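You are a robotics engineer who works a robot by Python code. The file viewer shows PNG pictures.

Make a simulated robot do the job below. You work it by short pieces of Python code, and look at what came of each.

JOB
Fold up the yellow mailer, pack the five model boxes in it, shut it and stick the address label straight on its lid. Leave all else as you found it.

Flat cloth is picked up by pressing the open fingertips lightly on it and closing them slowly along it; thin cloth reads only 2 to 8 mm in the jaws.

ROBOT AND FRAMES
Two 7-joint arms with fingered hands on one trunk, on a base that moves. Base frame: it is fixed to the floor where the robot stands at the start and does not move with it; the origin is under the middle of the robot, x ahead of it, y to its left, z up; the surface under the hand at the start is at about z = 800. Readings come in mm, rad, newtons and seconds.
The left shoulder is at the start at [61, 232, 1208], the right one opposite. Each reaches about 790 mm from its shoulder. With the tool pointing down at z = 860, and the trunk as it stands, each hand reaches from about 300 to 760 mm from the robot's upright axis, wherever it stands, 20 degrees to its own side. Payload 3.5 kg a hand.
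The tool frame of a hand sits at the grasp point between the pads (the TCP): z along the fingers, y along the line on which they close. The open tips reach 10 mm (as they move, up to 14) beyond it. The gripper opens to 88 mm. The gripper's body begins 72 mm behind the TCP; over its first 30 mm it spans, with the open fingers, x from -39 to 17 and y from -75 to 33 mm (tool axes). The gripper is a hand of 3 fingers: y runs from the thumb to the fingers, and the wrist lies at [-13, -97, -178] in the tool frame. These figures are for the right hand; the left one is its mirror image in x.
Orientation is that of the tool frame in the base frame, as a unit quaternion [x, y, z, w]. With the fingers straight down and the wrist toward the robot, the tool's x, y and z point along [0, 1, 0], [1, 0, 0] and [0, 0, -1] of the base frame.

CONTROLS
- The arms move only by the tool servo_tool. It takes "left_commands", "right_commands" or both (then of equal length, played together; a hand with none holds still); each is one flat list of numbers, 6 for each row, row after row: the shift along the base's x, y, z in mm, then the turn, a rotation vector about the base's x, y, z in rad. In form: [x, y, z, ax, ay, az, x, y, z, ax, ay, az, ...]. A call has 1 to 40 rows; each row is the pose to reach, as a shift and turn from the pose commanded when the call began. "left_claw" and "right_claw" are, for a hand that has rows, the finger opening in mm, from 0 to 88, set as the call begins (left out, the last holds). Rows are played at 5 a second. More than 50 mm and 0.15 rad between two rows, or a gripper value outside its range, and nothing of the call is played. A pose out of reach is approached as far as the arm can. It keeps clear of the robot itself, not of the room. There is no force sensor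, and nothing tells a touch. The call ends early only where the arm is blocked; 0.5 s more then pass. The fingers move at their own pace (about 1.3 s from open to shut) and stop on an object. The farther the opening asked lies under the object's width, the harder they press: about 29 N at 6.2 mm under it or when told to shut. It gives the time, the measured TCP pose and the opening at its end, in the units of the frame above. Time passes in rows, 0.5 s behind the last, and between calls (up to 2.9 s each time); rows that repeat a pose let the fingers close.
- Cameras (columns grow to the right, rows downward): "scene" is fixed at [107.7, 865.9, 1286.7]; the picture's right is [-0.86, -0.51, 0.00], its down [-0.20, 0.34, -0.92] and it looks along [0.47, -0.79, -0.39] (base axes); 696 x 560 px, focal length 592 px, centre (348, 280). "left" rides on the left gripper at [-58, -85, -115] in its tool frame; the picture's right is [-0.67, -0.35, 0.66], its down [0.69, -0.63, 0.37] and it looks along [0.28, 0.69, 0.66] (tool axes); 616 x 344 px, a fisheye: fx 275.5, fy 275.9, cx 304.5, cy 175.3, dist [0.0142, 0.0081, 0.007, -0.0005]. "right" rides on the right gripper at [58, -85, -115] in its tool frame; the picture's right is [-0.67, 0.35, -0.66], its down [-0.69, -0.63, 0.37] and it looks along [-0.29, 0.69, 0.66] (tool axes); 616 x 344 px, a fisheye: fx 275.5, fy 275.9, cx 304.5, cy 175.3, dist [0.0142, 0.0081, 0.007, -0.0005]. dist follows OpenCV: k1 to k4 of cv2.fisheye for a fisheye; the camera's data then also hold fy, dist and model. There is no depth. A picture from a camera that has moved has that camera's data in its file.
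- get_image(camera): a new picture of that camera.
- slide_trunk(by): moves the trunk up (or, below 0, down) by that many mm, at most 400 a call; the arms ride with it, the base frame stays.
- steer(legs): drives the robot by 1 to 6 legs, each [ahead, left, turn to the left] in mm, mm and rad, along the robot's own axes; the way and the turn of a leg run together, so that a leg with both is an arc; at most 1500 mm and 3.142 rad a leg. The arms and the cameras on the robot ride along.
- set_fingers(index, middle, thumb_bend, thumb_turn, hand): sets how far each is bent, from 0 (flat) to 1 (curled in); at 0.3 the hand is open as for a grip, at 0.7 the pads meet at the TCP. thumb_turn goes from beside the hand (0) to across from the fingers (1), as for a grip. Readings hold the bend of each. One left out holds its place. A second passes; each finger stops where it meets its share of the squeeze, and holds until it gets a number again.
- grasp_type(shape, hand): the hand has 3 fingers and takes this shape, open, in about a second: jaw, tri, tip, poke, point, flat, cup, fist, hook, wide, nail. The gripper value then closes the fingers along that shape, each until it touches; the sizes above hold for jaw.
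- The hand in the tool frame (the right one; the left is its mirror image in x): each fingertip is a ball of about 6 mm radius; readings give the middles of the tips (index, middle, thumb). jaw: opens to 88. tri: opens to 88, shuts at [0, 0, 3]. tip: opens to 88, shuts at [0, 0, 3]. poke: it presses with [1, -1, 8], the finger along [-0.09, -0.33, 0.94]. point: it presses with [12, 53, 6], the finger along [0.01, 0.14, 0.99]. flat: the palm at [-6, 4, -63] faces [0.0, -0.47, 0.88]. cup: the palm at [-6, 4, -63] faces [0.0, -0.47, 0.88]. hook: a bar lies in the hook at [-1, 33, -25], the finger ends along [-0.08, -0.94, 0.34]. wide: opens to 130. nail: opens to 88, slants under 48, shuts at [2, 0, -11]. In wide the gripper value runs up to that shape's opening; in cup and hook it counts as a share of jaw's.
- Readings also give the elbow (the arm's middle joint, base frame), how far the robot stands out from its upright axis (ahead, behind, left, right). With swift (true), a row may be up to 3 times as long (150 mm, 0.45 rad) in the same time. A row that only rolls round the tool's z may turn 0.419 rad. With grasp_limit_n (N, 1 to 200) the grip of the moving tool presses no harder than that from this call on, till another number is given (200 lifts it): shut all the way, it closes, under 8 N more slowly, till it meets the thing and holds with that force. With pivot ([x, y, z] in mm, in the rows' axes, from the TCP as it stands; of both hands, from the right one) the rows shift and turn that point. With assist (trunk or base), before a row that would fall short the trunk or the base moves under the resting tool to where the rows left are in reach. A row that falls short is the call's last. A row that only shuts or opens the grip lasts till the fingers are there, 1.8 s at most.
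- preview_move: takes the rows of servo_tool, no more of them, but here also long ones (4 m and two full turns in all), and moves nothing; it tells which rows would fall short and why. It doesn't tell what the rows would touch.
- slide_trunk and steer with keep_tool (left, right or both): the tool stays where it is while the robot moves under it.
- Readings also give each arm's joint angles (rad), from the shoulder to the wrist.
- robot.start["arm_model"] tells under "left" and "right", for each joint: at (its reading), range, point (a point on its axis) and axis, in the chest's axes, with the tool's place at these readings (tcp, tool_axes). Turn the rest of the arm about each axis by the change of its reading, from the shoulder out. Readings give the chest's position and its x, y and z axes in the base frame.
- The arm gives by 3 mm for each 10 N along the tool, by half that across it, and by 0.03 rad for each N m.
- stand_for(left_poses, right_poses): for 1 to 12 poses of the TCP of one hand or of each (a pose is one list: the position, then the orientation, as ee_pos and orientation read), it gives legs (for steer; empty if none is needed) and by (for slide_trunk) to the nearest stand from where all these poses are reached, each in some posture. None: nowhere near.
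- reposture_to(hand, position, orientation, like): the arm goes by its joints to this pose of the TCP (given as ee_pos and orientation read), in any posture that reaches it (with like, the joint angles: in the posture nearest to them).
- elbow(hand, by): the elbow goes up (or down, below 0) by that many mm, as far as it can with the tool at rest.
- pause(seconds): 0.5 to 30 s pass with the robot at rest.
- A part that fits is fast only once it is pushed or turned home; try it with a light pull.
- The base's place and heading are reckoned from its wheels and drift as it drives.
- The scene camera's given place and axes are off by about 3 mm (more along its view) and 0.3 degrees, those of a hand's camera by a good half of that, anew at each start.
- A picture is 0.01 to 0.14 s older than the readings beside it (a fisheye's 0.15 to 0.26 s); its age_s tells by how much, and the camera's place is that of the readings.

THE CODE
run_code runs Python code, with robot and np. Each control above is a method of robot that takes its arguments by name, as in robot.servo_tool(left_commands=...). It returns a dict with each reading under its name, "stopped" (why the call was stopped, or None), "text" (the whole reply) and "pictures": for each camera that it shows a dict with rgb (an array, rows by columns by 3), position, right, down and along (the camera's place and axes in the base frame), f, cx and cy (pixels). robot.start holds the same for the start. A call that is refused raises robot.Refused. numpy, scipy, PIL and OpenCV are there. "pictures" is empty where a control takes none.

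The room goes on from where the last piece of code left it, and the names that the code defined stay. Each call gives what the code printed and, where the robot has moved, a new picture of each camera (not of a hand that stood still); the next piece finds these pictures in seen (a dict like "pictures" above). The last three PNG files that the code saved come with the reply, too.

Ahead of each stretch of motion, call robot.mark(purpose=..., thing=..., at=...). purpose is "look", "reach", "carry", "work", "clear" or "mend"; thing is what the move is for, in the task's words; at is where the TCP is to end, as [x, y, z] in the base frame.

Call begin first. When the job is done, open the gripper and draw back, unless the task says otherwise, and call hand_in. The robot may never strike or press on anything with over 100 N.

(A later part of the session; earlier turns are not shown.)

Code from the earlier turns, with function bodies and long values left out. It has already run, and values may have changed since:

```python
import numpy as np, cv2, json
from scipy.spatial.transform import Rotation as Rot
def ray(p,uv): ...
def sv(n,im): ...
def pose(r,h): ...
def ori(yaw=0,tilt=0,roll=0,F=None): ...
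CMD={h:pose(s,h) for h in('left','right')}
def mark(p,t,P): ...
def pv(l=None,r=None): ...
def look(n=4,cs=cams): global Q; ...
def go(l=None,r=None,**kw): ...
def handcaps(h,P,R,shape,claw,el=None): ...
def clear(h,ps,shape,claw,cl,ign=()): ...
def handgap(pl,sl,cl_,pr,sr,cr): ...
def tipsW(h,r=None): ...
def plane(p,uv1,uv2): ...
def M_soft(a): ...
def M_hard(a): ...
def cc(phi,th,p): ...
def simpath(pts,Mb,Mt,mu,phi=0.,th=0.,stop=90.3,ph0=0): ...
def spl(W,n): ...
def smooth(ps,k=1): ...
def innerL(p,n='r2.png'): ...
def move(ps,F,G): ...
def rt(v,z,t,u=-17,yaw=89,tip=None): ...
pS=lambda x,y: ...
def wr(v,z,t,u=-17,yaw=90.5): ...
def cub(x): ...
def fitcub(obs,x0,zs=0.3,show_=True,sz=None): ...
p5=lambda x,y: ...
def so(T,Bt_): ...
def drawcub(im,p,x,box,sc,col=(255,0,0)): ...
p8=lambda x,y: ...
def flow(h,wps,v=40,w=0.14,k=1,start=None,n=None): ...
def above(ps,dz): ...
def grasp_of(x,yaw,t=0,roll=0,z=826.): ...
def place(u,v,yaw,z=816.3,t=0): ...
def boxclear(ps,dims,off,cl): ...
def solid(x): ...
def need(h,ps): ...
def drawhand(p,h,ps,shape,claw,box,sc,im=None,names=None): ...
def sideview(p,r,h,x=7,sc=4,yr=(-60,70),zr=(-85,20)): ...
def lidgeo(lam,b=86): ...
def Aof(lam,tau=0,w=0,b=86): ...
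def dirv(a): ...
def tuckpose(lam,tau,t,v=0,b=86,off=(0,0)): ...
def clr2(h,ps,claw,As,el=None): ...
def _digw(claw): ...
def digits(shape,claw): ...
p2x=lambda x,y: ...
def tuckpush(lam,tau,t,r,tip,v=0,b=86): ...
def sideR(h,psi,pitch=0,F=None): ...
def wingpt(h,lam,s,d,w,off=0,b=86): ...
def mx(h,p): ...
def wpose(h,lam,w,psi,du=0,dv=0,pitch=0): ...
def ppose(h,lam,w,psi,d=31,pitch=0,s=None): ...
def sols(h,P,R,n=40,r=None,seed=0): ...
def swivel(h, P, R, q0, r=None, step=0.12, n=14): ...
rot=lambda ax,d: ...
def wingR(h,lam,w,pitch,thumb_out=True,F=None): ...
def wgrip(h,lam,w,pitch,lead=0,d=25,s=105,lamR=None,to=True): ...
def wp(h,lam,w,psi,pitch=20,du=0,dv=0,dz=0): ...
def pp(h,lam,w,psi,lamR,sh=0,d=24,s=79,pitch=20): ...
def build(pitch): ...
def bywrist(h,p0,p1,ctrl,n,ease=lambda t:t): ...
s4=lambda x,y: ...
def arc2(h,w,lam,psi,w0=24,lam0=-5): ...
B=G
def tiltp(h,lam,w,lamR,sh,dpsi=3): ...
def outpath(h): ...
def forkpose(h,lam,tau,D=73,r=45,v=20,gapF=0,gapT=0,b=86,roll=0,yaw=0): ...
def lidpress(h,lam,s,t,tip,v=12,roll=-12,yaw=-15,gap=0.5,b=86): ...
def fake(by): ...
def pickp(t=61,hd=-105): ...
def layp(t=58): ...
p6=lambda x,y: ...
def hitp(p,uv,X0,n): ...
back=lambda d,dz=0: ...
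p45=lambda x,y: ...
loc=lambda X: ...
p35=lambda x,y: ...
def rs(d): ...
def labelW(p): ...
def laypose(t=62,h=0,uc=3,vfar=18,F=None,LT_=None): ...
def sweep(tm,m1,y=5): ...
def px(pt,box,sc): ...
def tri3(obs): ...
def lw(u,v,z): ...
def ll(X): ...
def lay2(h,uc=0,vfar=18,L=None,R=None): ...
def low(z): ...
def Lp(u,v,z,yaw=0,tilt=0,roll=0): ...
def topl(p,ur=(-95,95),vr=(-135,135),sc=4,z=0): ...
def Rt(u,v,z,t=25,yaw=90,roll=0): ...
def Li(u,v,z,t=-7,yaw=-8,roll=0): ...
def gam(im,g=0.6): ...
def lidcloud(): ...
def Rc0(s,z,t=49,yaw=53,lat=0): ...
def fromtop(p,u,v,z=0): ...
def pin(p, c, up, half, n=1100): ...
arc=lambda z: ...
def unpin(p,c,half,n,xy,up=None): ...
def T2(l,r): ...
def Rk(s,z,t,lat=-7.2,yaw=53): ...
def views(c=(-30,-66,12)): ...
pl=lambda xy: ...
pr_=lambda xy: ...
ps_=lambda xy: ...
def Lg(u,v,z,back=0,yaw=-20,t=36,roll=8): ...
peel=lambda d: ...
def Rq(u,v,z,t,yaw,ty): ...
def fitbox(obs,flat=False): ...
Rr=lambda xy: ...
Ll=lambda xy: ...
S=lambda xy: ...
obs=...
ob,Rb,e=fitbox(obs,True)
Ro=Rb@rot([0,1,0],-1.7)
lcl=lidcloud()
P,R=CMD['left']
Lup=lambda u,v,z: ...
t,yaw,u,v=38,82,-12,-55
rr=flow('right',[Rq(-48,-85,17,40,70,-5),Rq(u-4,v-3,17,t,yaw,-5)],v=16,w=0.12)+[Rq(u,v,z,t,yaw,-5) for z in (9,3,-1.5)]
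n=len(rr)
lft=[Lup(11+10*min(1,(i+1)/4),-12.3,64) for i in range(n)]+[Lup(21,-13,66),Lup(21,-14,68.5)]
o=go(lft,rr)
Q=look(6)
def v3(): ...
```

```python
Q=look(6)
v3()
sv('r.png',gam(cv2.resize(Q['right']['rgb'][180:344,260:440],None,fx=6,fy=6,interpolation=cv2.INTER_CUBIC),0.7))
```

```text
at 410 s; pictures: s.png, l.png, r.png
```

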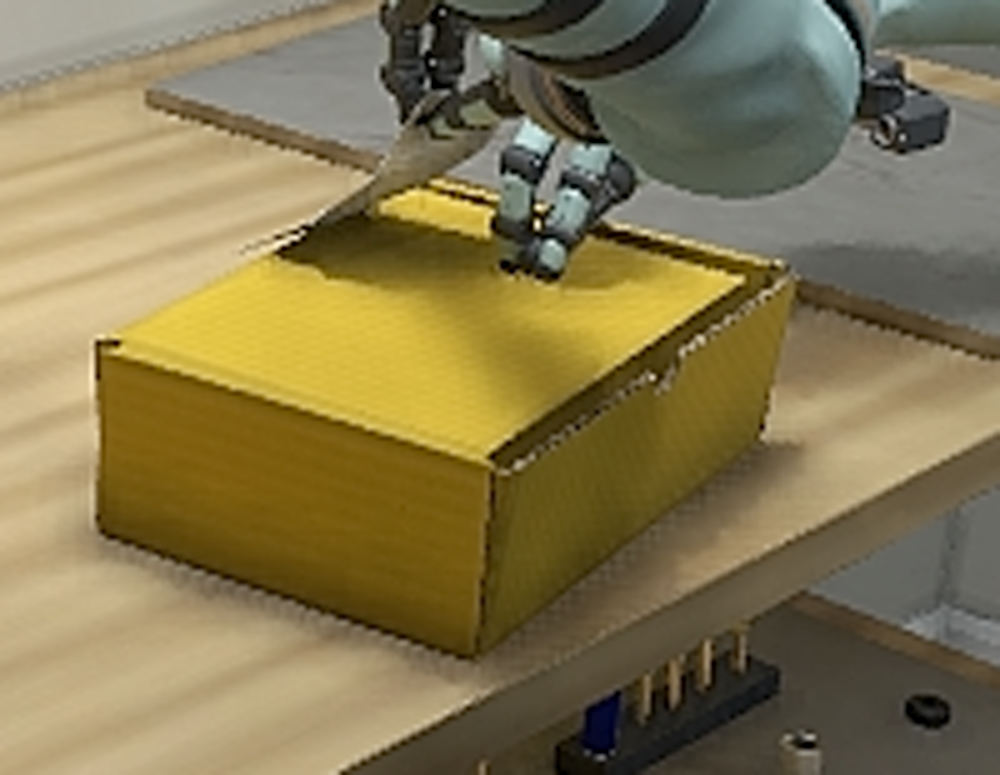

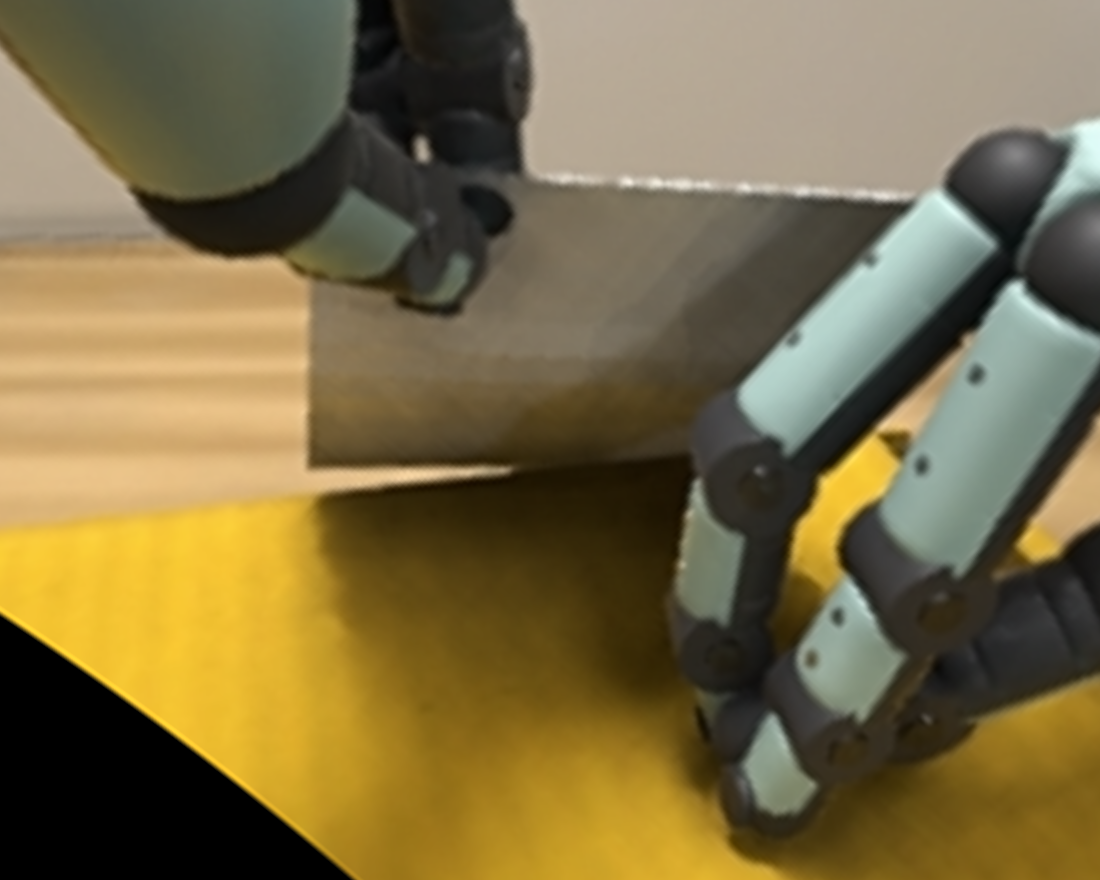

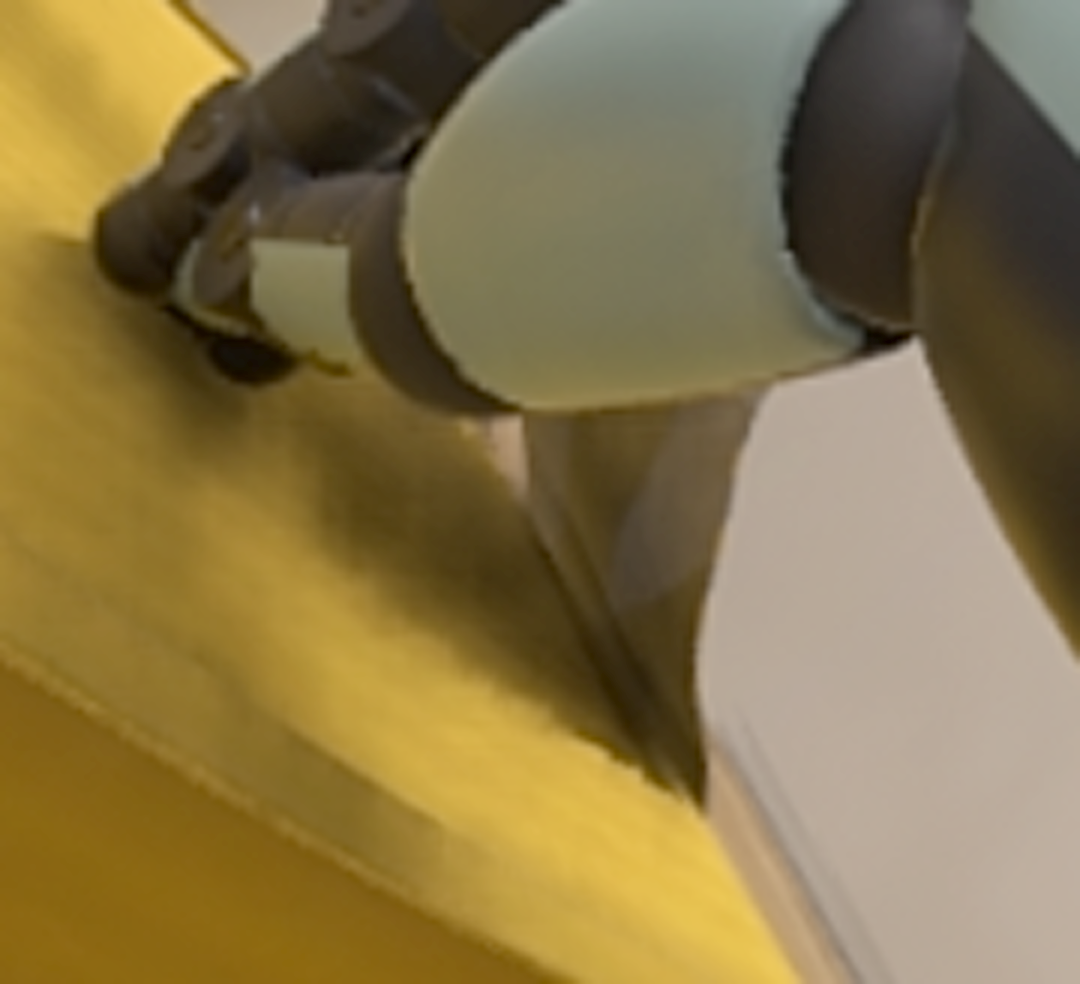

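```python
def Rp(u,v,z,t=8,yaw=90,roll=0): return (lw(u,v,z),Ro@B.R.T@ori(yaw,t,roll,B))
P,R_=CMD['right']
rr=flow('right',[(P+Ro@np.array([-3,-6,18.]),R_),Rp(-8,-110,40,24,86),Rp(15,-140,52,12,90)],v=20,w=0.1)
P,R=CMD['left']; n=len(rr)
lft=[Lup(20,-14,74),Lup(18,-13,80)]+[Lup(18-30*k,-13+3*k,80+3*k) for k in np.linspace(0,1,n-1)[1:]]
print(n,len(lft),pv(lft,rr),handgap(lft,'wide',0,rr,'wide',50),clear('right',rr,'wide',[12,25,38]+[50]*(n-3),lcl))
mark('mend','address label',lft[-1][0])
o=go(lft,rr,rc=50)
```

```text
6 6 every row is in reach [(22, 'ix1', 'md2'), (30, 'ix1', 'md2'), (40, 'ix1', 'md2'), (52, 'ix1', 'md2'), (62, 'ix1', 'ix2'), (75, 'ix1', 'ix2')] [(3, 'th1', np.str_('lid')), (9, 'th1', np.str_('lid')), (11, 'th1', np.str_('top')), (25, 'th1', np.str_('top')), (42, 'th1', np.str_('top')), (45, 'ix1', np.str_('top'))]
t 414.1 stopped None
left tcp(box) [  1.6 -10.3 158.6] err [-0.7 -1.2  3.4] [0.  0.  0.2] w 0.0 wide [0.7, 0.71, 0.7, 1.0]
   tips tool [[-5.1, 6.3, 3.1], [8.4, 4.2, 3.2], [0.7, -2.2, 2.2]] box [[5.0, -18.0, 160.7], [10.5, -5.9, 157.6], [1.5, -9.8, 155.4]]
   q [1.593, 0.379, -1.796, 2.004, 0.274, -1.482, 2.527] elbow [365.3, 230.7, 1172.5]
right tcp(box) [  24.8 -139.5  124.4] err [ 0.6  0.8 -0.6] [ 0.3 -0.2  0.3] w 48.8 wide [0.47, 0.47, 0.48, 1.0]
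   tips tool [[5.1, 31.2, 3.7], [-10.0, 31.0, 3.6], [-0.7, -31.2, 2.2]] box [[20.9, -108.0, 127.3], [36.0, -108.9, 127.8], [24.5, -169.5, 115.6]]
   q [0.471, 1.286, -0.487, 1.805, -1.417, 1.216, 1.623] elbow [145.8, -514.2, 1107.4]
chest [3.3, -1.1, 1186.5] [-1.4, 4.1, 0.002]
at 414 s; pictures: scene, right, left
```

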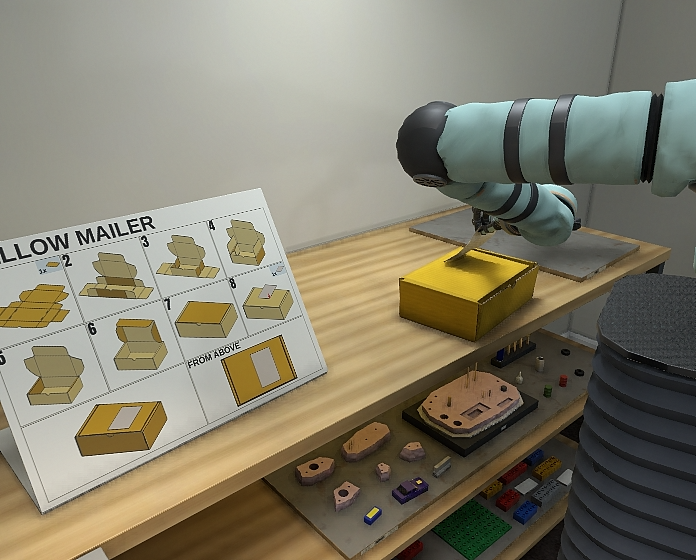

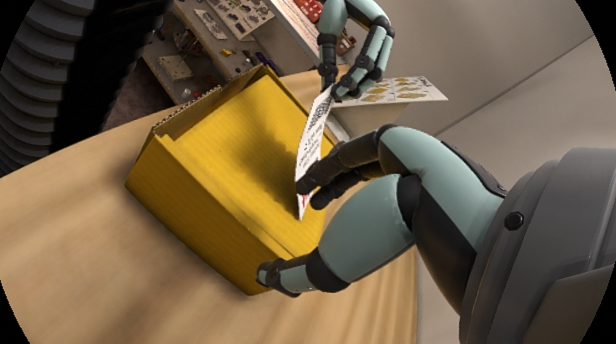

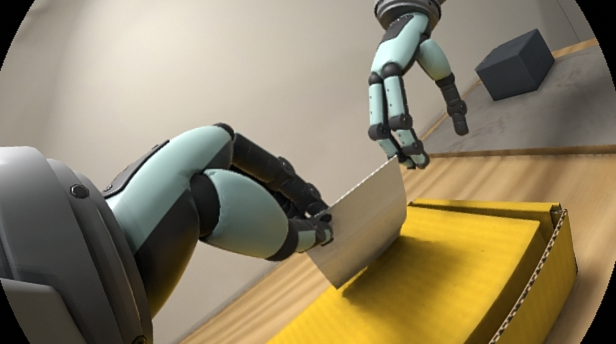

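```python
Q=look(6)
VC=dict(left=(lw(20,-35,45),(75,65),1000),right=(lw(20,-35,45),(85,65),1100),scene=(lw(10,-20,35),(105,70),1100))
def v3(g=(0.9,0.8,0.9)):
    for (c,(X,h,n)),gg in zip(VC.items(),g): sv(c[0]+'.png',gam(pin(Q[c],X,Ro[:,2],h,n),gg))
def T3(**k):
    X,e=tri3([(Q[c],unpin(Q[c],*VC[c],xy)) for c,xy in k.items()]); print(np.round(ll(X),1),e); return X
v3()
```

```text
at 414 s; pictures: l.png, r.png, s.png
```

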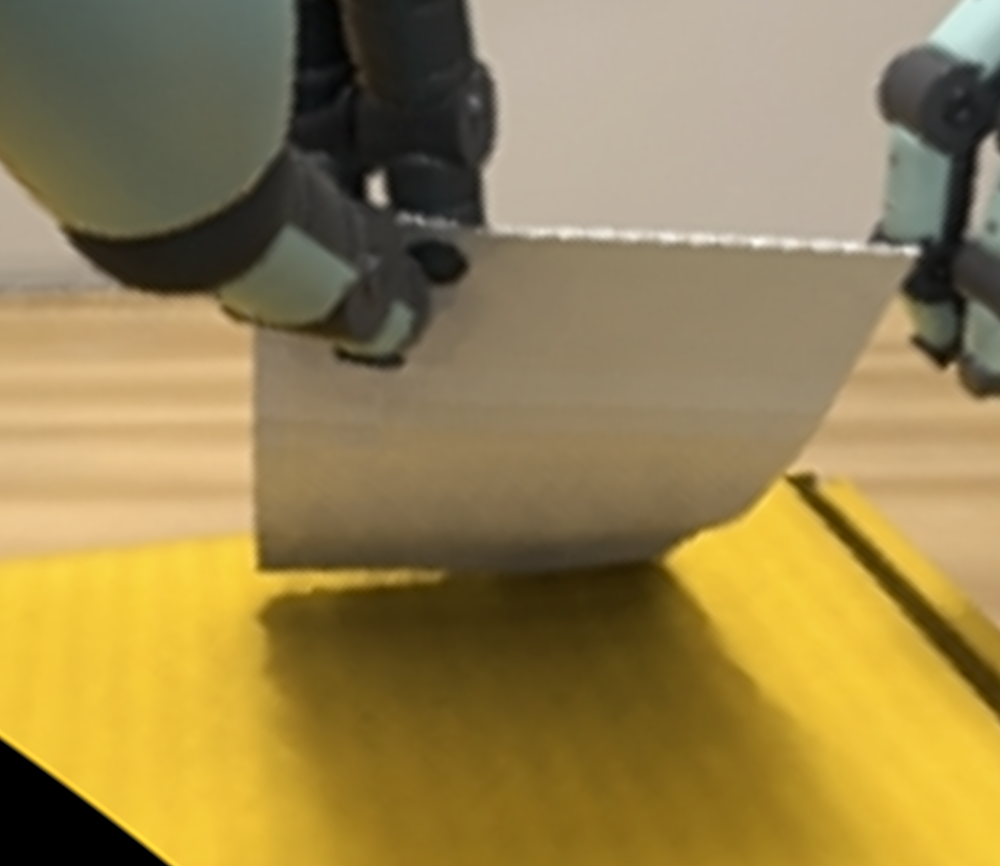

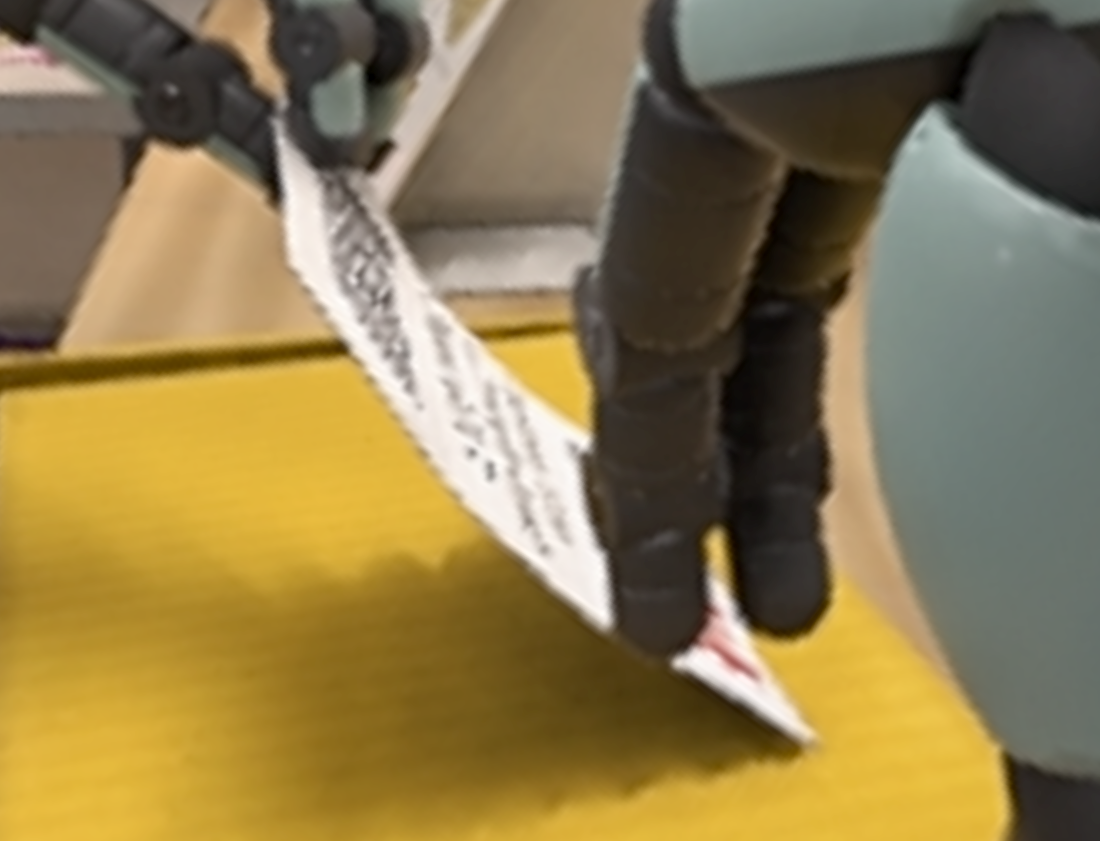

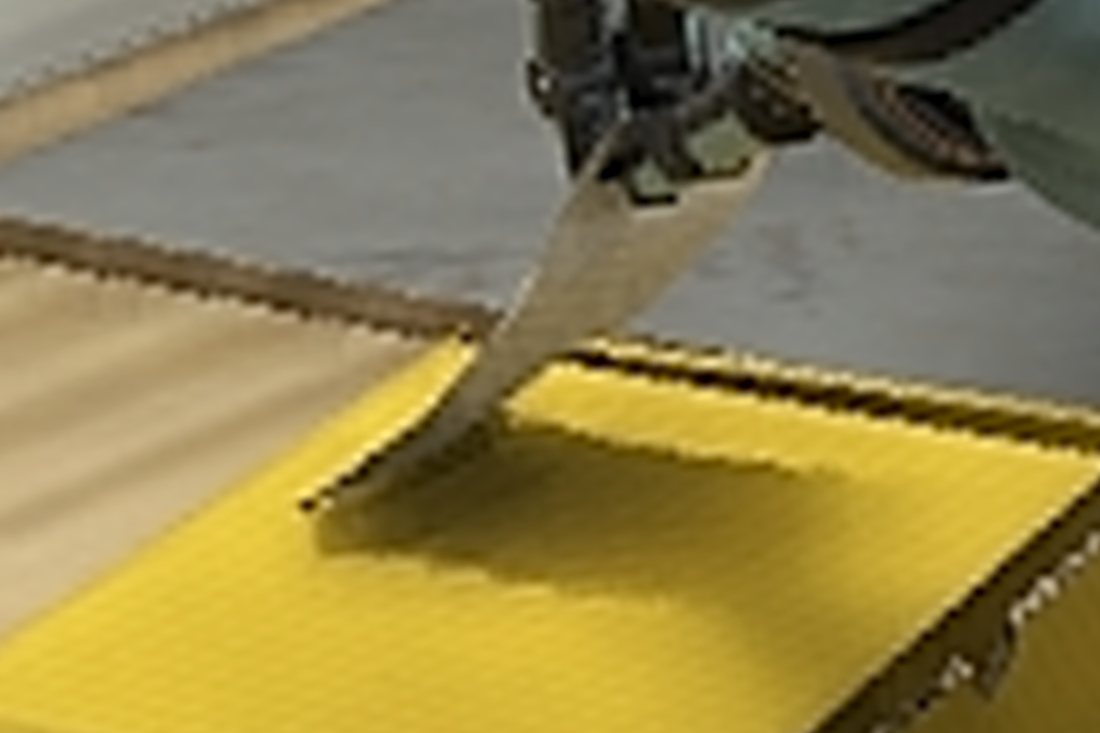

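```python
C0=T3(left=(921,253),right=(291,265))
C2=T3(left=(258,570),scene=(299,510))
C3=T3(left=(668,553),right=(818,746))
print('c3 on lid',np.round(ll(hitp(Q['right'],unpin(Q['right'],*VC['right'],(818,746)),lw(0,0,0),Ro[:,2])),1))
E1=T3(left=(480,229),right=(281,150))
print(np.linalg.norm(C0-C3),np.linalg.norm(C2-C3))
# c1: 76 mm from c0 along the top edge
d=unpin(Q['left'],*VC['left'],(400,219)); 
for xy in ((280,125),(280,135)):
    o_=np.array(Q['right']['position']); r_=ray(Q['right'],unpin(Q['right'],*VC['right'],xy))
    ts=np.linspace(150,330,1801); X=o_+ts[:,None]*r_; k=np.argmin(abs(np.linalg.norm(X-C0,axis=1)-76)+1e3*(ts<200)); print(np.round(ll(X[k]),1),np.linalg.norm(X[k]-C2))
print(np.round(ll(pose(o,'left')[0]),1))
sv('t.png',topl(Q['right']))
```

```text
[-23.5 -74.3  85.2] [0.9, 2.3]
[53.4  1.5  6. ] [0.0, 0.4]
[ 49.1 -74.    2.8] [0.9, 2.2]
c3 on lid [ 53.4 -67.9  -0. ]
[-16.8 -24.3  88.3] [0.3, 0.7]
109.89656324440604 75.68314634840816
[-13.9   1.   85. ] 103.86723142133802
[-14.    1.1  83.4] 102.7200491788513
[-12.6 -11.2  86.4]
at 414 s; pictures: t.png
```

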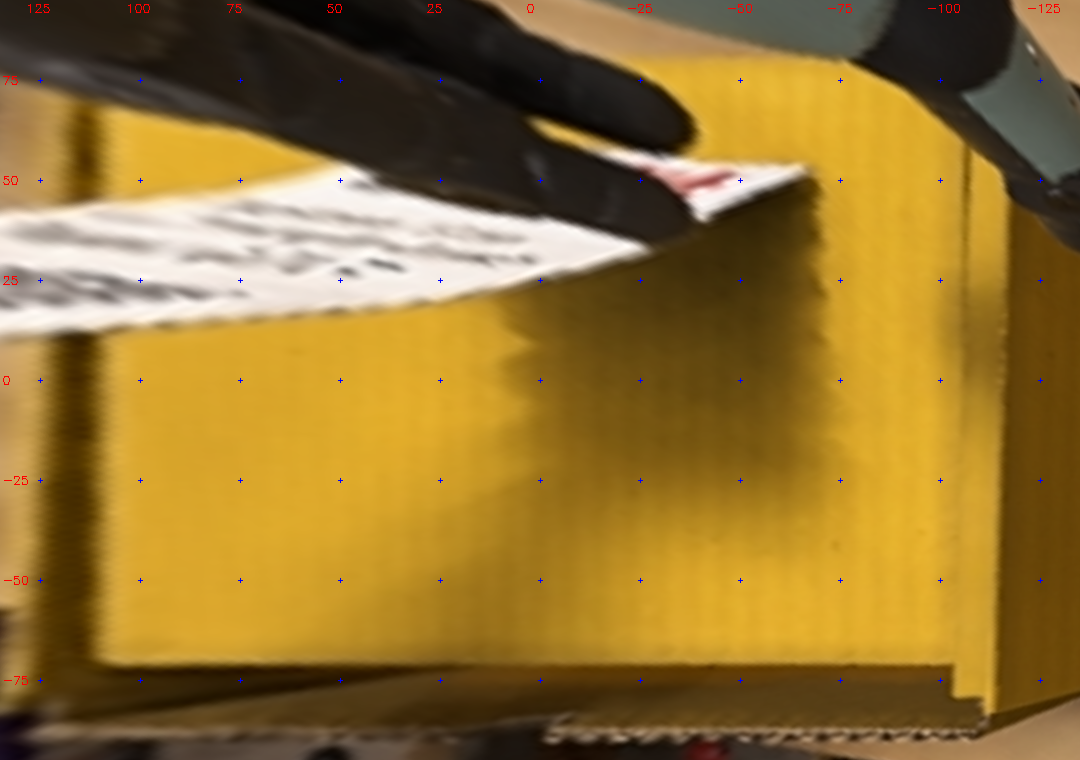

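```python
wp=[(-8,-1,87),(-3.5,6.5,85),(-4,6.5,79),(-8,6.5,71),(-13,6.5,62),(-18,6.5,50),(-23,6.5,40),(-28,6.5,31),(-32,6.5,24),(-34.5,6.5,19)]
lft=[Lup(*p) for p in wp]
print(pv(lft,None),clear('left',lft[-2:],'wide',0,lcl),handgap(lft[-1:],'wide',0,[CMD['right']],'wide',50))
mark('carry','address label',lft[-1][0])
o=go(lft,None)
```

```text
every row is in reach [(11, 'th1', np.str_('lid')), (6, 'th1', np.str_('lid'))] [(98, 'ix2', 'ix2')]
t 416.5 stopped None
left tcp(box) [-18.8   7.8  93.2] err [-1.4 -0.6  2.6] [ 0.  -0.1  0.2] w 0.0 wide [0.71, 0.71, 0.7, 1.0]
   tips tool [[-5.2, 4.8, 2.3], [8.3, 3.8, 3.4], [0.3, -4.2, 2.1]] box [[-17.0, 0.8, 95.0], [-10.2, 12.2, 91.8], [-20.7, 8.6, 89.0]]
   q [1.445, 0.354, -1.897, 1.963, 0.106, -1.532, 2.588] elbow [352.7, 241.7, 1117.0]
right tcp(box) [  24.7 -139.4  124.4] err [ 0.5  0.9 -0.6] [ 0.5 -0.   0.1] w 48.8 wide [0.47, 0.47, 0.48, 1.0]
   tips tool [[5.1, 31.2, 3.7], [-10.0, 31.0, 3.6], [-0.7, -31.2, 2.2]] box [[20.9, -107.9, 127.4], [36.0, -108.8, 127.9], [24.3, -169.4, 115.5]]
   q [0.471, 1.29, -0.483, 1.806, -1.414, 1.216, 1.625] elbow [145.7, -517.4, 1109.2]
chest [3.6, -1.2, 1183.5] [-1.4, 4.1, 0.002]
at 416 s; pictures: scene, left
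```

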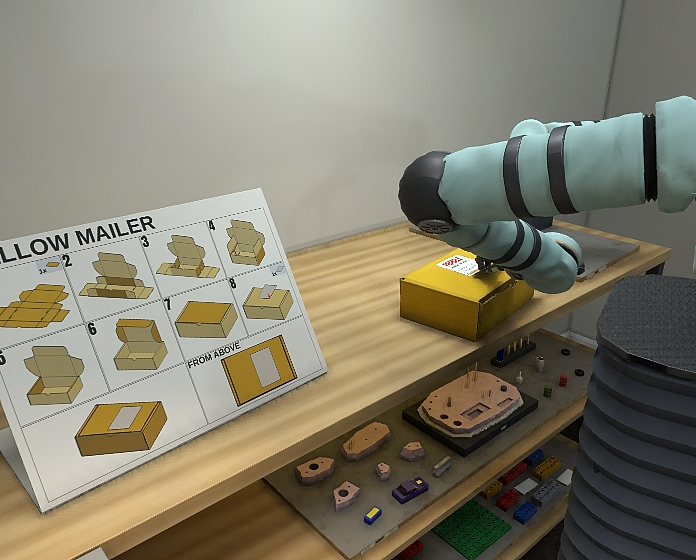

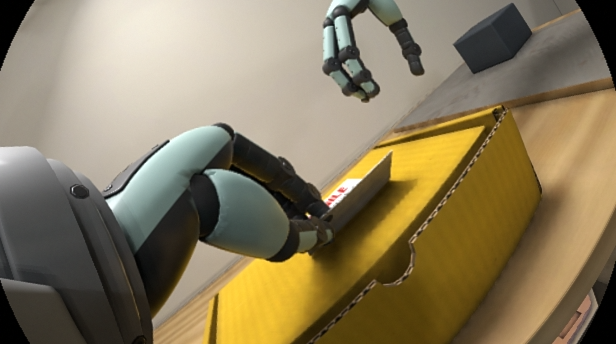

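```python
Q=look(8)
sv('r.png',topl(Q['right'],z=0.5)); sv('s.png',topl(Q['scene'],z=0.5)); sv('l.png',gam(pin(Q['left'],lw(0,-20,10),Ro[:,2],(95,50),1200),0.9))
```

```text
at 416 s; pictures: r.png, s.png, l.png
```

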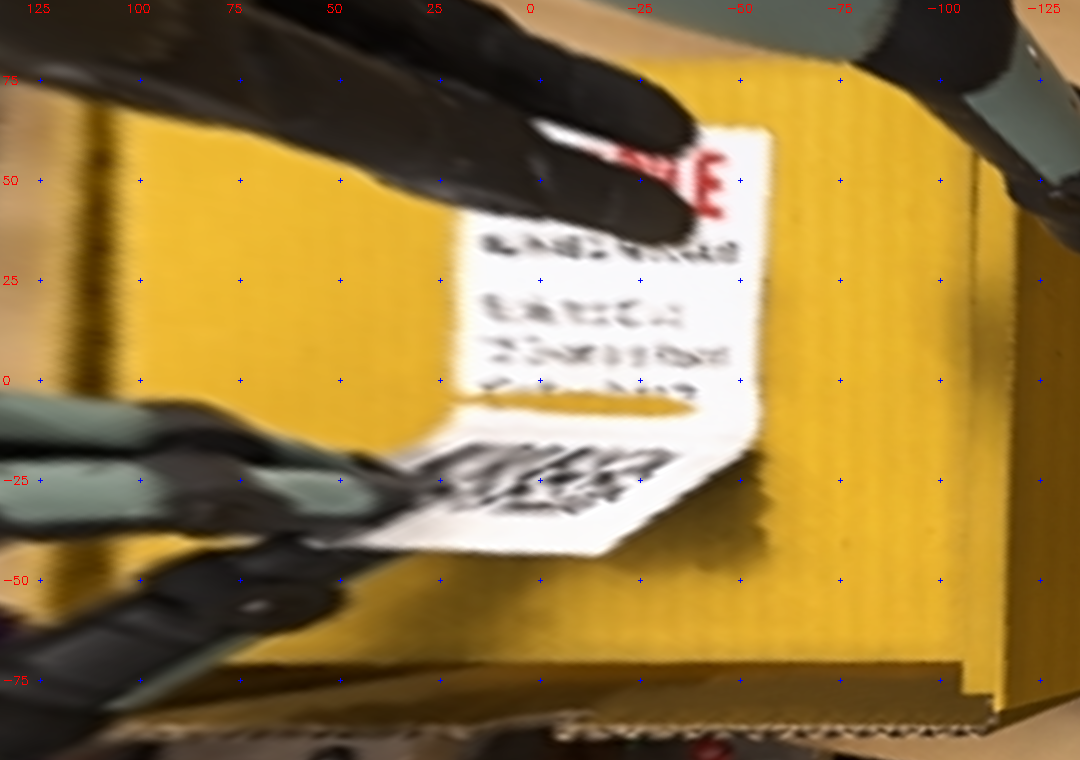

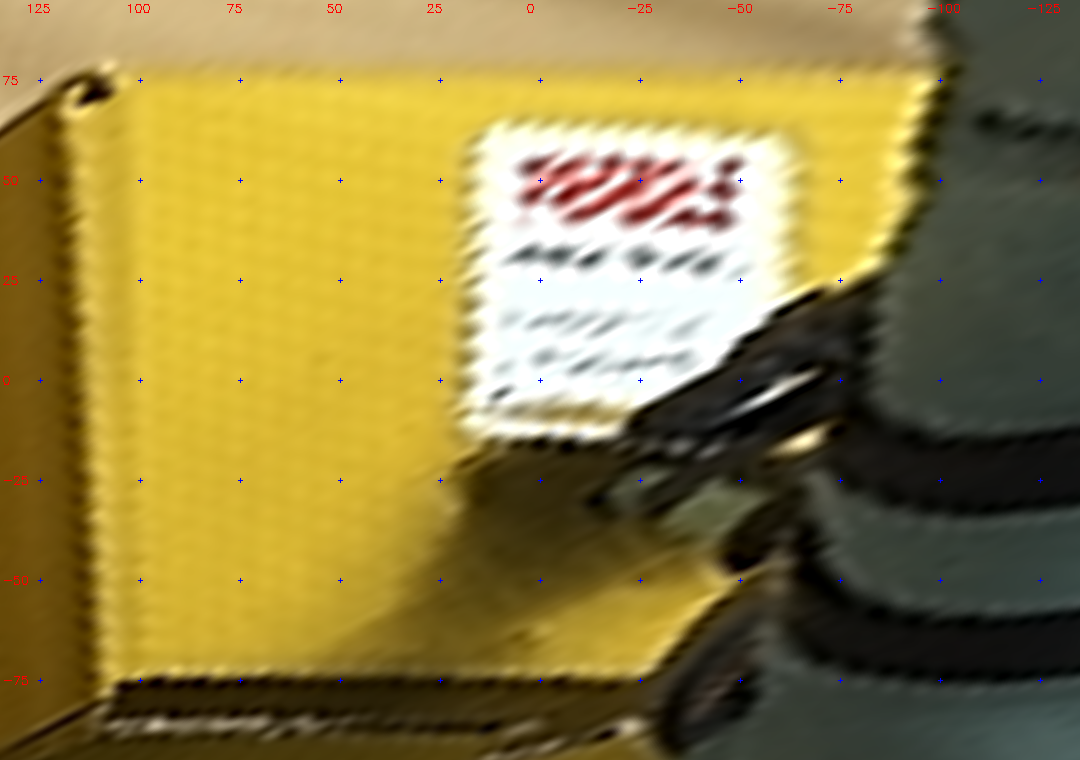

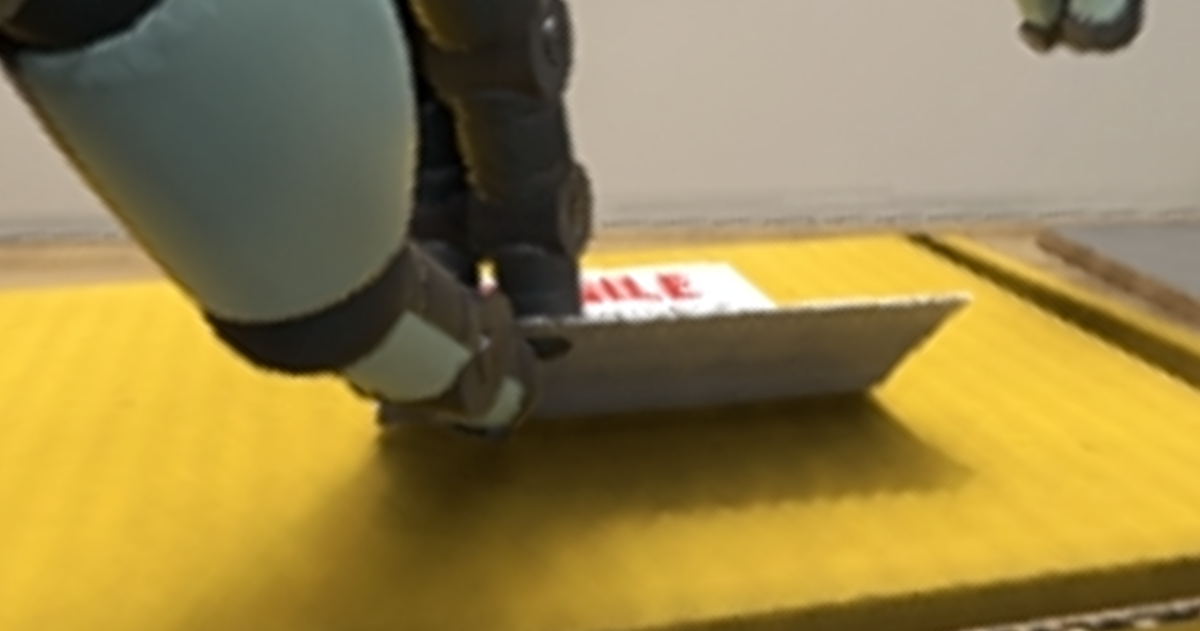

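```python
P,R=CMD['left']; c_=lw(15,-19,0)
def turnL(a):
    Rz=Rot.from_rotvec(Ro[:,2]*np.radians(a)).as_matrix(); return (c_+Rz@(P-c_),Rz@R)
rr=flow('right',[Rp(30,-70,48,5),Rp(36,-19,27,1)],v=26,w=0.1,n=6)
lft=[turnL(a) for a in (0.7,1.4,2.1)]
print(pv(lft,rr),handgap(lft,'wide',0,rr+[Rp(36,-19,7,1)],'wide',50))
mark('work','address label',Rp(36,-19,7,1)[0])
o=go(lft,rr)
Q=look(8)
sv('r.png',topl(Q['right'],z=0.5)); sv('s.png',topl(Q['scene'],z=0.5))
```

```text
every row is in reach [(79, 'ix2', 'ix2'), (62, 'ix2', 'ix2'), (48, 'ix2', 'ix2'), (39, 'ix2', 'ix2'), (31, 'md2', 'ix2'), (31, 'md2', 'ix2'), (29, 'md2', 'ix2')]
t 418.9 stopped None
left tcp(box) [-20.3   5.5  92.7] err [-1.9 -1.   2.2] [-0.1 -0.4 -0.1] w 0.0 wide [0.71, 0.71, 0.7, 1.0]
   tips tool [[-5.2, 4.8, 2.3], [8.7, 3.9, 3.4], [0.3, -4.2, 2.1]] box [[-18.3, -1.4, 94.5], [-11.6, 10.5, 91.4], [-22.2, 6.3, 88.4]]
   q [1.415, 0.333, -1.873, 1.957, 0.138, -1.587, 2.578] elbow [349.6, 235.5, 1109.0]
right tcp(box) [ 52.5 -20.3  99.2] err [ 0.9  0.2 -1.5] [0.3 0.3 0.2] w 48.8 wide [0.47, 0.47, 0.48, 1.0]
   tips tool [[5.1, 31.2, 3.7], [-10.0, 31.0, 3.6], [-0.7, -31.2, 2.2]] box [[48.8, 11.2, 96.1], [63.9, 10.3, 96.5], [51.8, -51.4, 96.3]]
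   q [0.857, 1.007, -0.82, 1.787, -1.874, 1.216, 2.108] elbow [242.6, -451.5, 1083.0]
chest [4.0, 0.1, 1184.6] [-1.4, 4.1, 0.002]
at 419 s; pictures: scene, right, r.png, s.png
```

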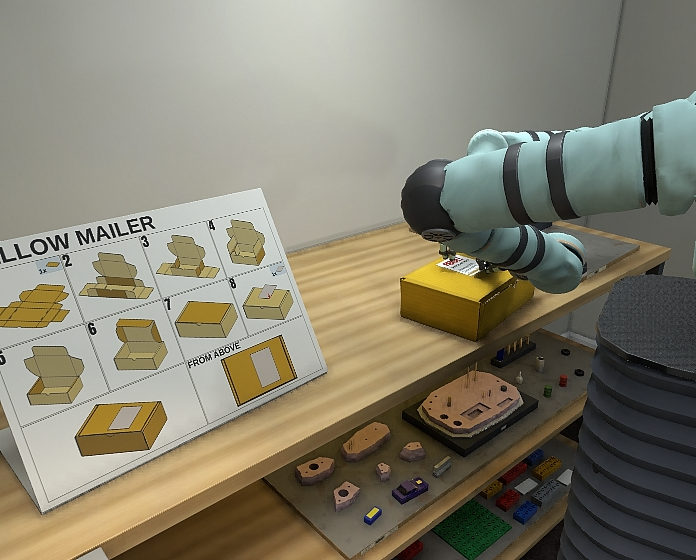

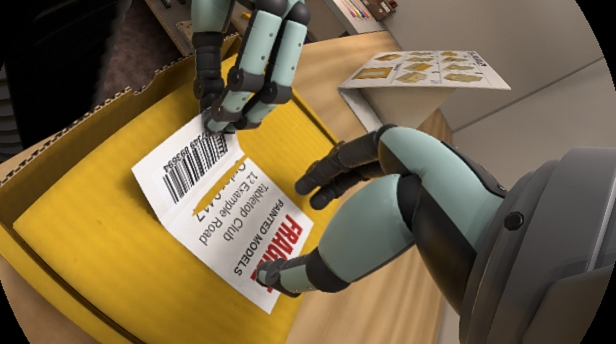

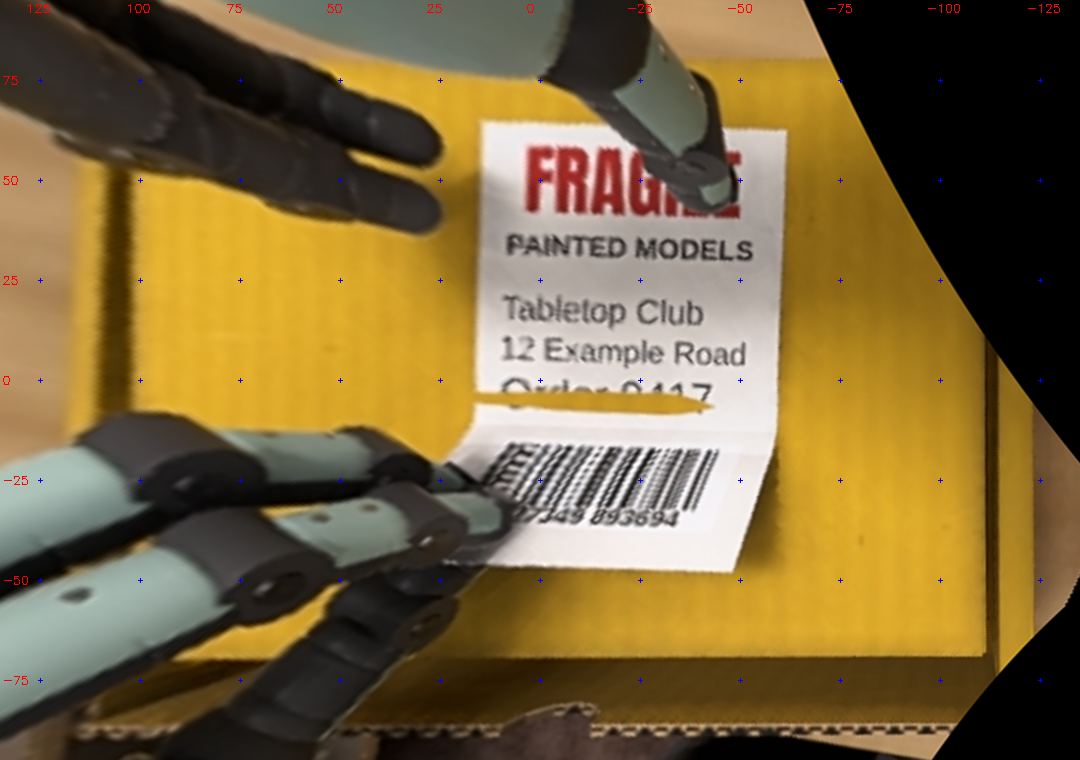

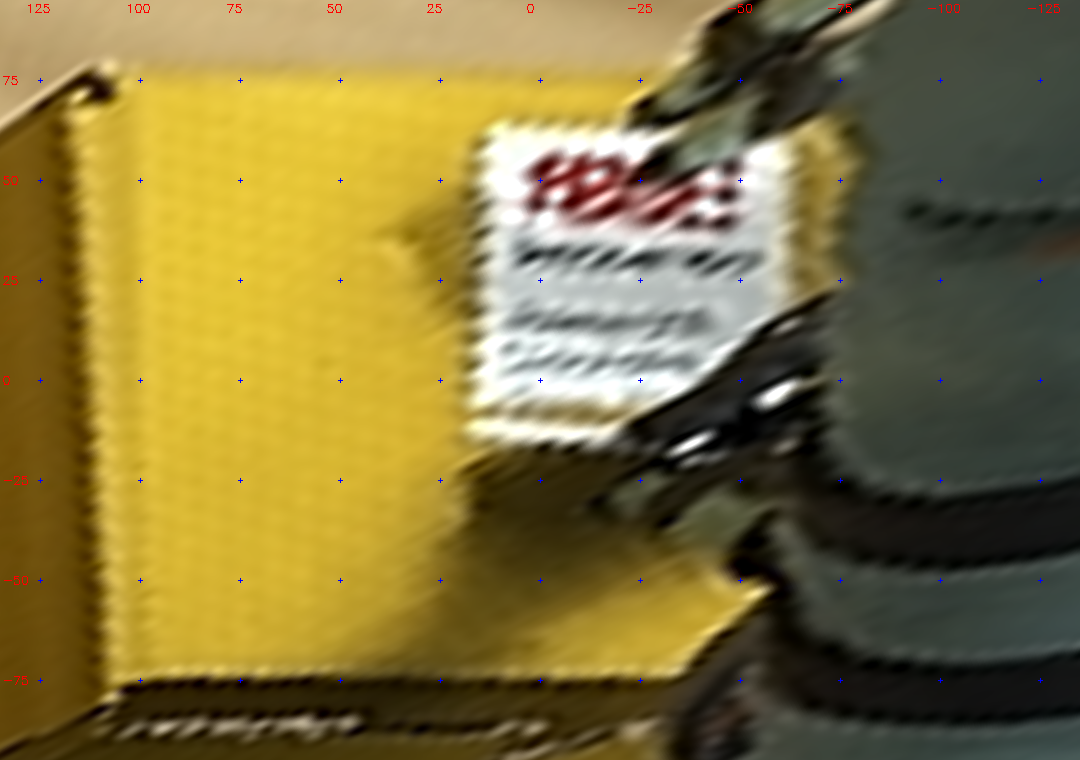

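```python
rr=[Rp(38,-22,19,1),Rp(38,-22.5,12.5,1),Rp(38,-22.5,8,1)]
mark('work','address label',rr[-1][0])
o=go(None,rr)
Q=look(6)
print(np.round(ll(tipsW('right')),1))
sv('r.png',topl(Q['right'],z=0.5)); sv('l.png',gam(pin(Q['left'],lw(0,-20,10),Ro[:,2],(95,50),1200),0.9))
```

```text
t 420.0 stopped None
left tcp(box) [-20.4   5.8  92.9] err [-2.  -0.8  2.4] [ 0.1 -0.3  0.1] w 0.0 wide [0.71, 0.71, 0.7, 1.0]
   tips tool [[-5.2, 4.8, 2.3], [8.7, 3.9, 3.4], [0.3, -4.2, 2.1]] box [[-18.4, -1.1, 94.7], [-11.7, 10.8, 91.6], [-22.3, 6.6, 88.6]]
   q [1.417, 0.335, -1.874, 1.955, 0.138, -1.583, 2.58] elbow [349.2, 233.6, 1112.7]
right tcp(box) [ 54.9 -22.2  84.7] err [0.9 1.8 3. ] [-0.1  0.   0.1] w 49.2 wide [0.47, 0.47, 0.48, 1.0]
   tips tool [[5.1, 31.2, 3.7], [-10.0, 31.0, 3.6], [-0.7, -32.4, 1.1]] box [[51.3, 9.2, 81.4], [66.3, 8.4, 81.9], [54.2, -54.6, 83.1]]
   q [0.84, 0.991, -0.833, 1.756, -1.88, 1.199, 2.082] elbow [243.8, -452.4, 1076.2]
chest [3.2, -1.4, 1184.7] [-1.4, 4.1, 0.002]
[[ 33.8  10.6   7.8]
 [ 48.9  10.4   7.8]
 [ 39.7 -53.    9.3]]
at 420 s; pictures: scene, right, r.png, l.png
```

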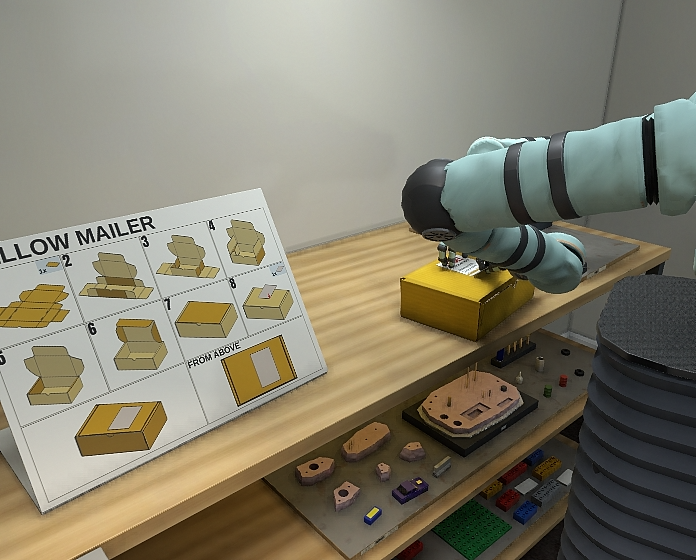

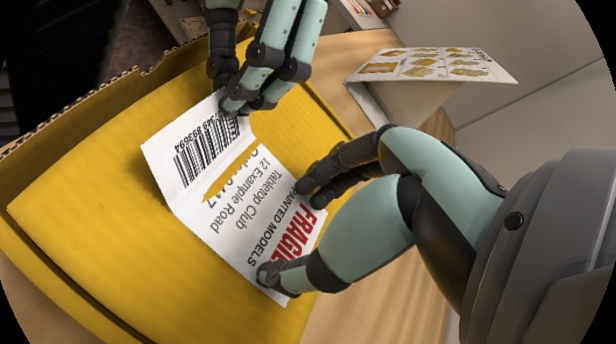

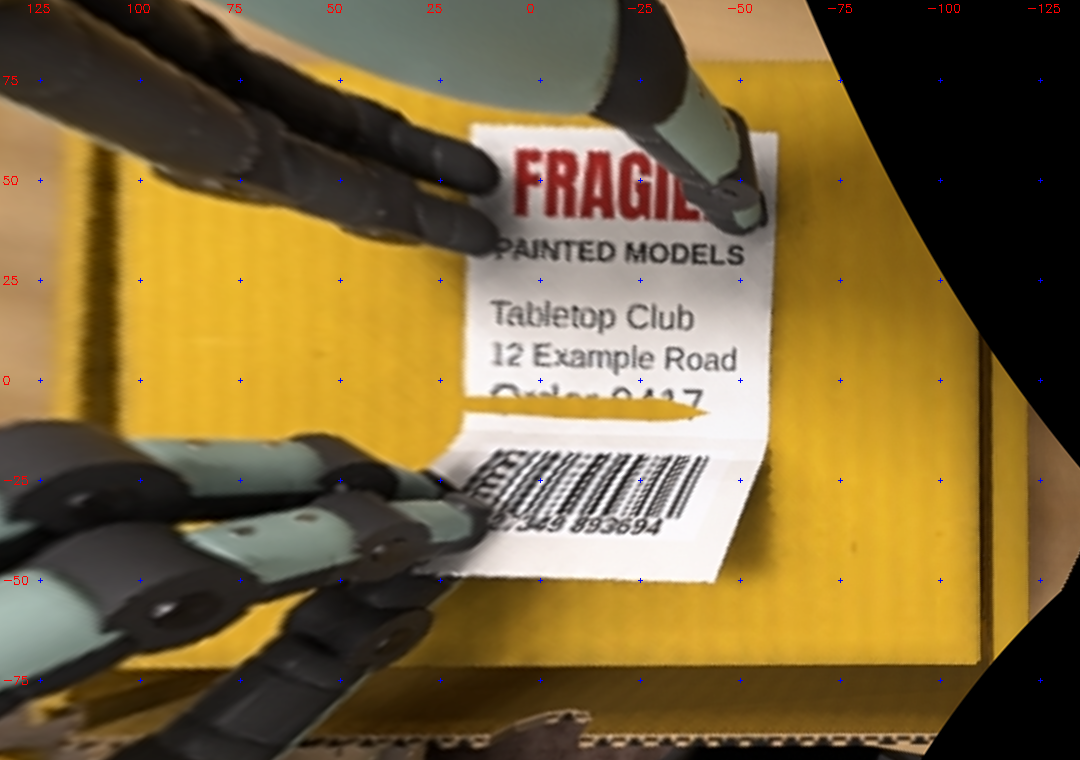

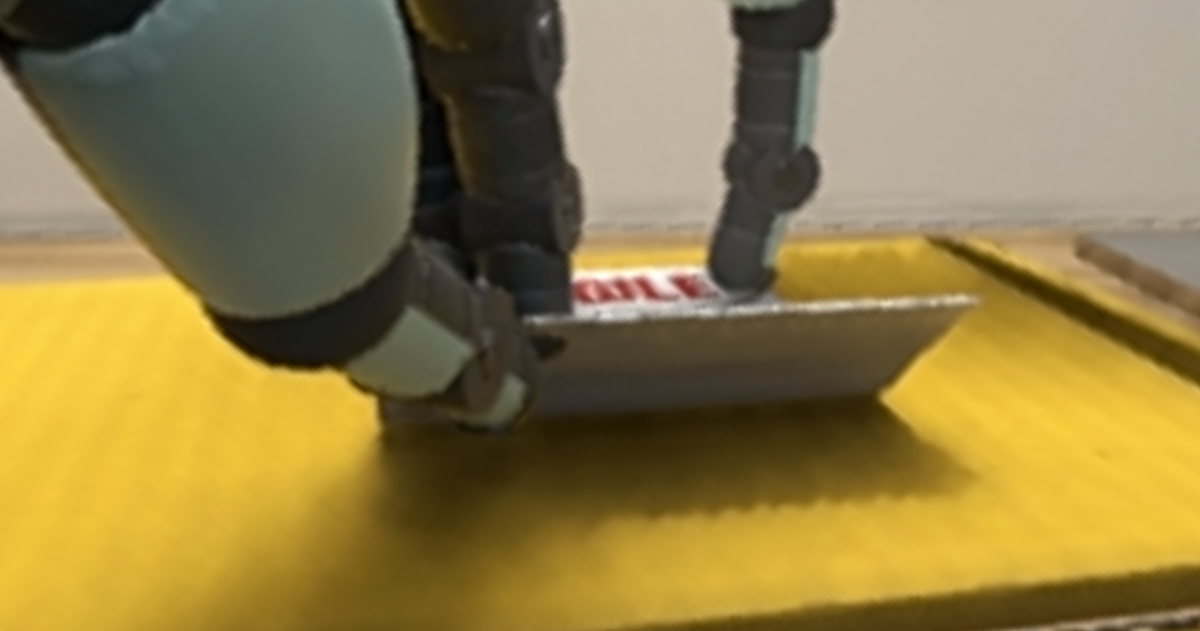

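```python
P,R=CMD['left']
lft=[(P+Ro@np.array(d),R) for d in ((0,0,1.5),(0,0,3.5),(0,0,5),(-3,1,5),(-9,2,5.5),(-17,4,7),(-26,7,11))]
rr=[Rp(38,-23.5,7,-0.7)]*len(lft)
print(clear('left',lft,'wide',[10,20]+[24]*5,lcl),pv(lft,rr))
mark('clear','address label',lft[-1][0])
o=go(lft,rr,lc=24)
Q=look(6)
print(np.round(ll(tipsW('right')),1))
sv('r.png',topl(Q['right'],z=0.5)); sv('l.png',gam(pin(Q['left'],lw(0,-20,10),Ro[:,2],(95,50),1200),0.9))
```

```text
[(5, 'th1', np.str_('lid')), (4, 'th1', np.str_('lid')), (4, 'th1', np.str_('lid')), (4, 'th1', np.str_('lid')), (5, 'th1', np.str_('lid')), (6, 'th1', np.str_('lid')), (10, 'th1', np.str_('lid'))] every row is in reach
t 422.6 stopped None
left tcp(box) [-44.2  13.5 100.8] err [ 0.2 -1.3  0. ] [-0.  -0.1  0. ] w 24.5 wide [0.6, 0.6, 0.59, 1.0]
   tips tool [[-5.5, 17.9, 3.1], [10.3, 17.6, 2.6], [0.0, -18.8, 1.7]] box [[-32.4, 1.9, 110.0], [-25.1, 15.8, 108.2], [-57.0, 18.8, 88.0]]
   q [1.388, 0.358, -1.862, 2.054, 0.164, -1.677, 2.566] elbow [350.2, 242.5, 1104.5]
right tcp(box) [ 54.5 -22.3  85.1] err [0.6 2.8 4.4] [ 0.7  0.2 -0.2] w 44.2 wide [0.5, 0.49, 0.5, 1.0]
   tips tool [[4.7, 27.2, 3.4], [-9.4, 29.9, 3.5], [1.7, -28.0, 3.2]] box [[51.2, 5.1, 81.6], [65.4, 7.1, 81.8], [51.5, -50.1, 81.9]]
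   q [0.853, 0.99, -0.845, 1.756, -1.897, 1.21, 2.103] elbow [243.2, -449.8, 1075.5]
chest [3.0, -1.7, 1183.3] [-1.4, 4.1, 0.002]
[[ 33.9   6.5   8. ]
 [ 48.    9.2   7.8]
 [ 36.8 -48.7   8.2]]
at 423 s; pictures: scene, right, left, r.png, l.png
```

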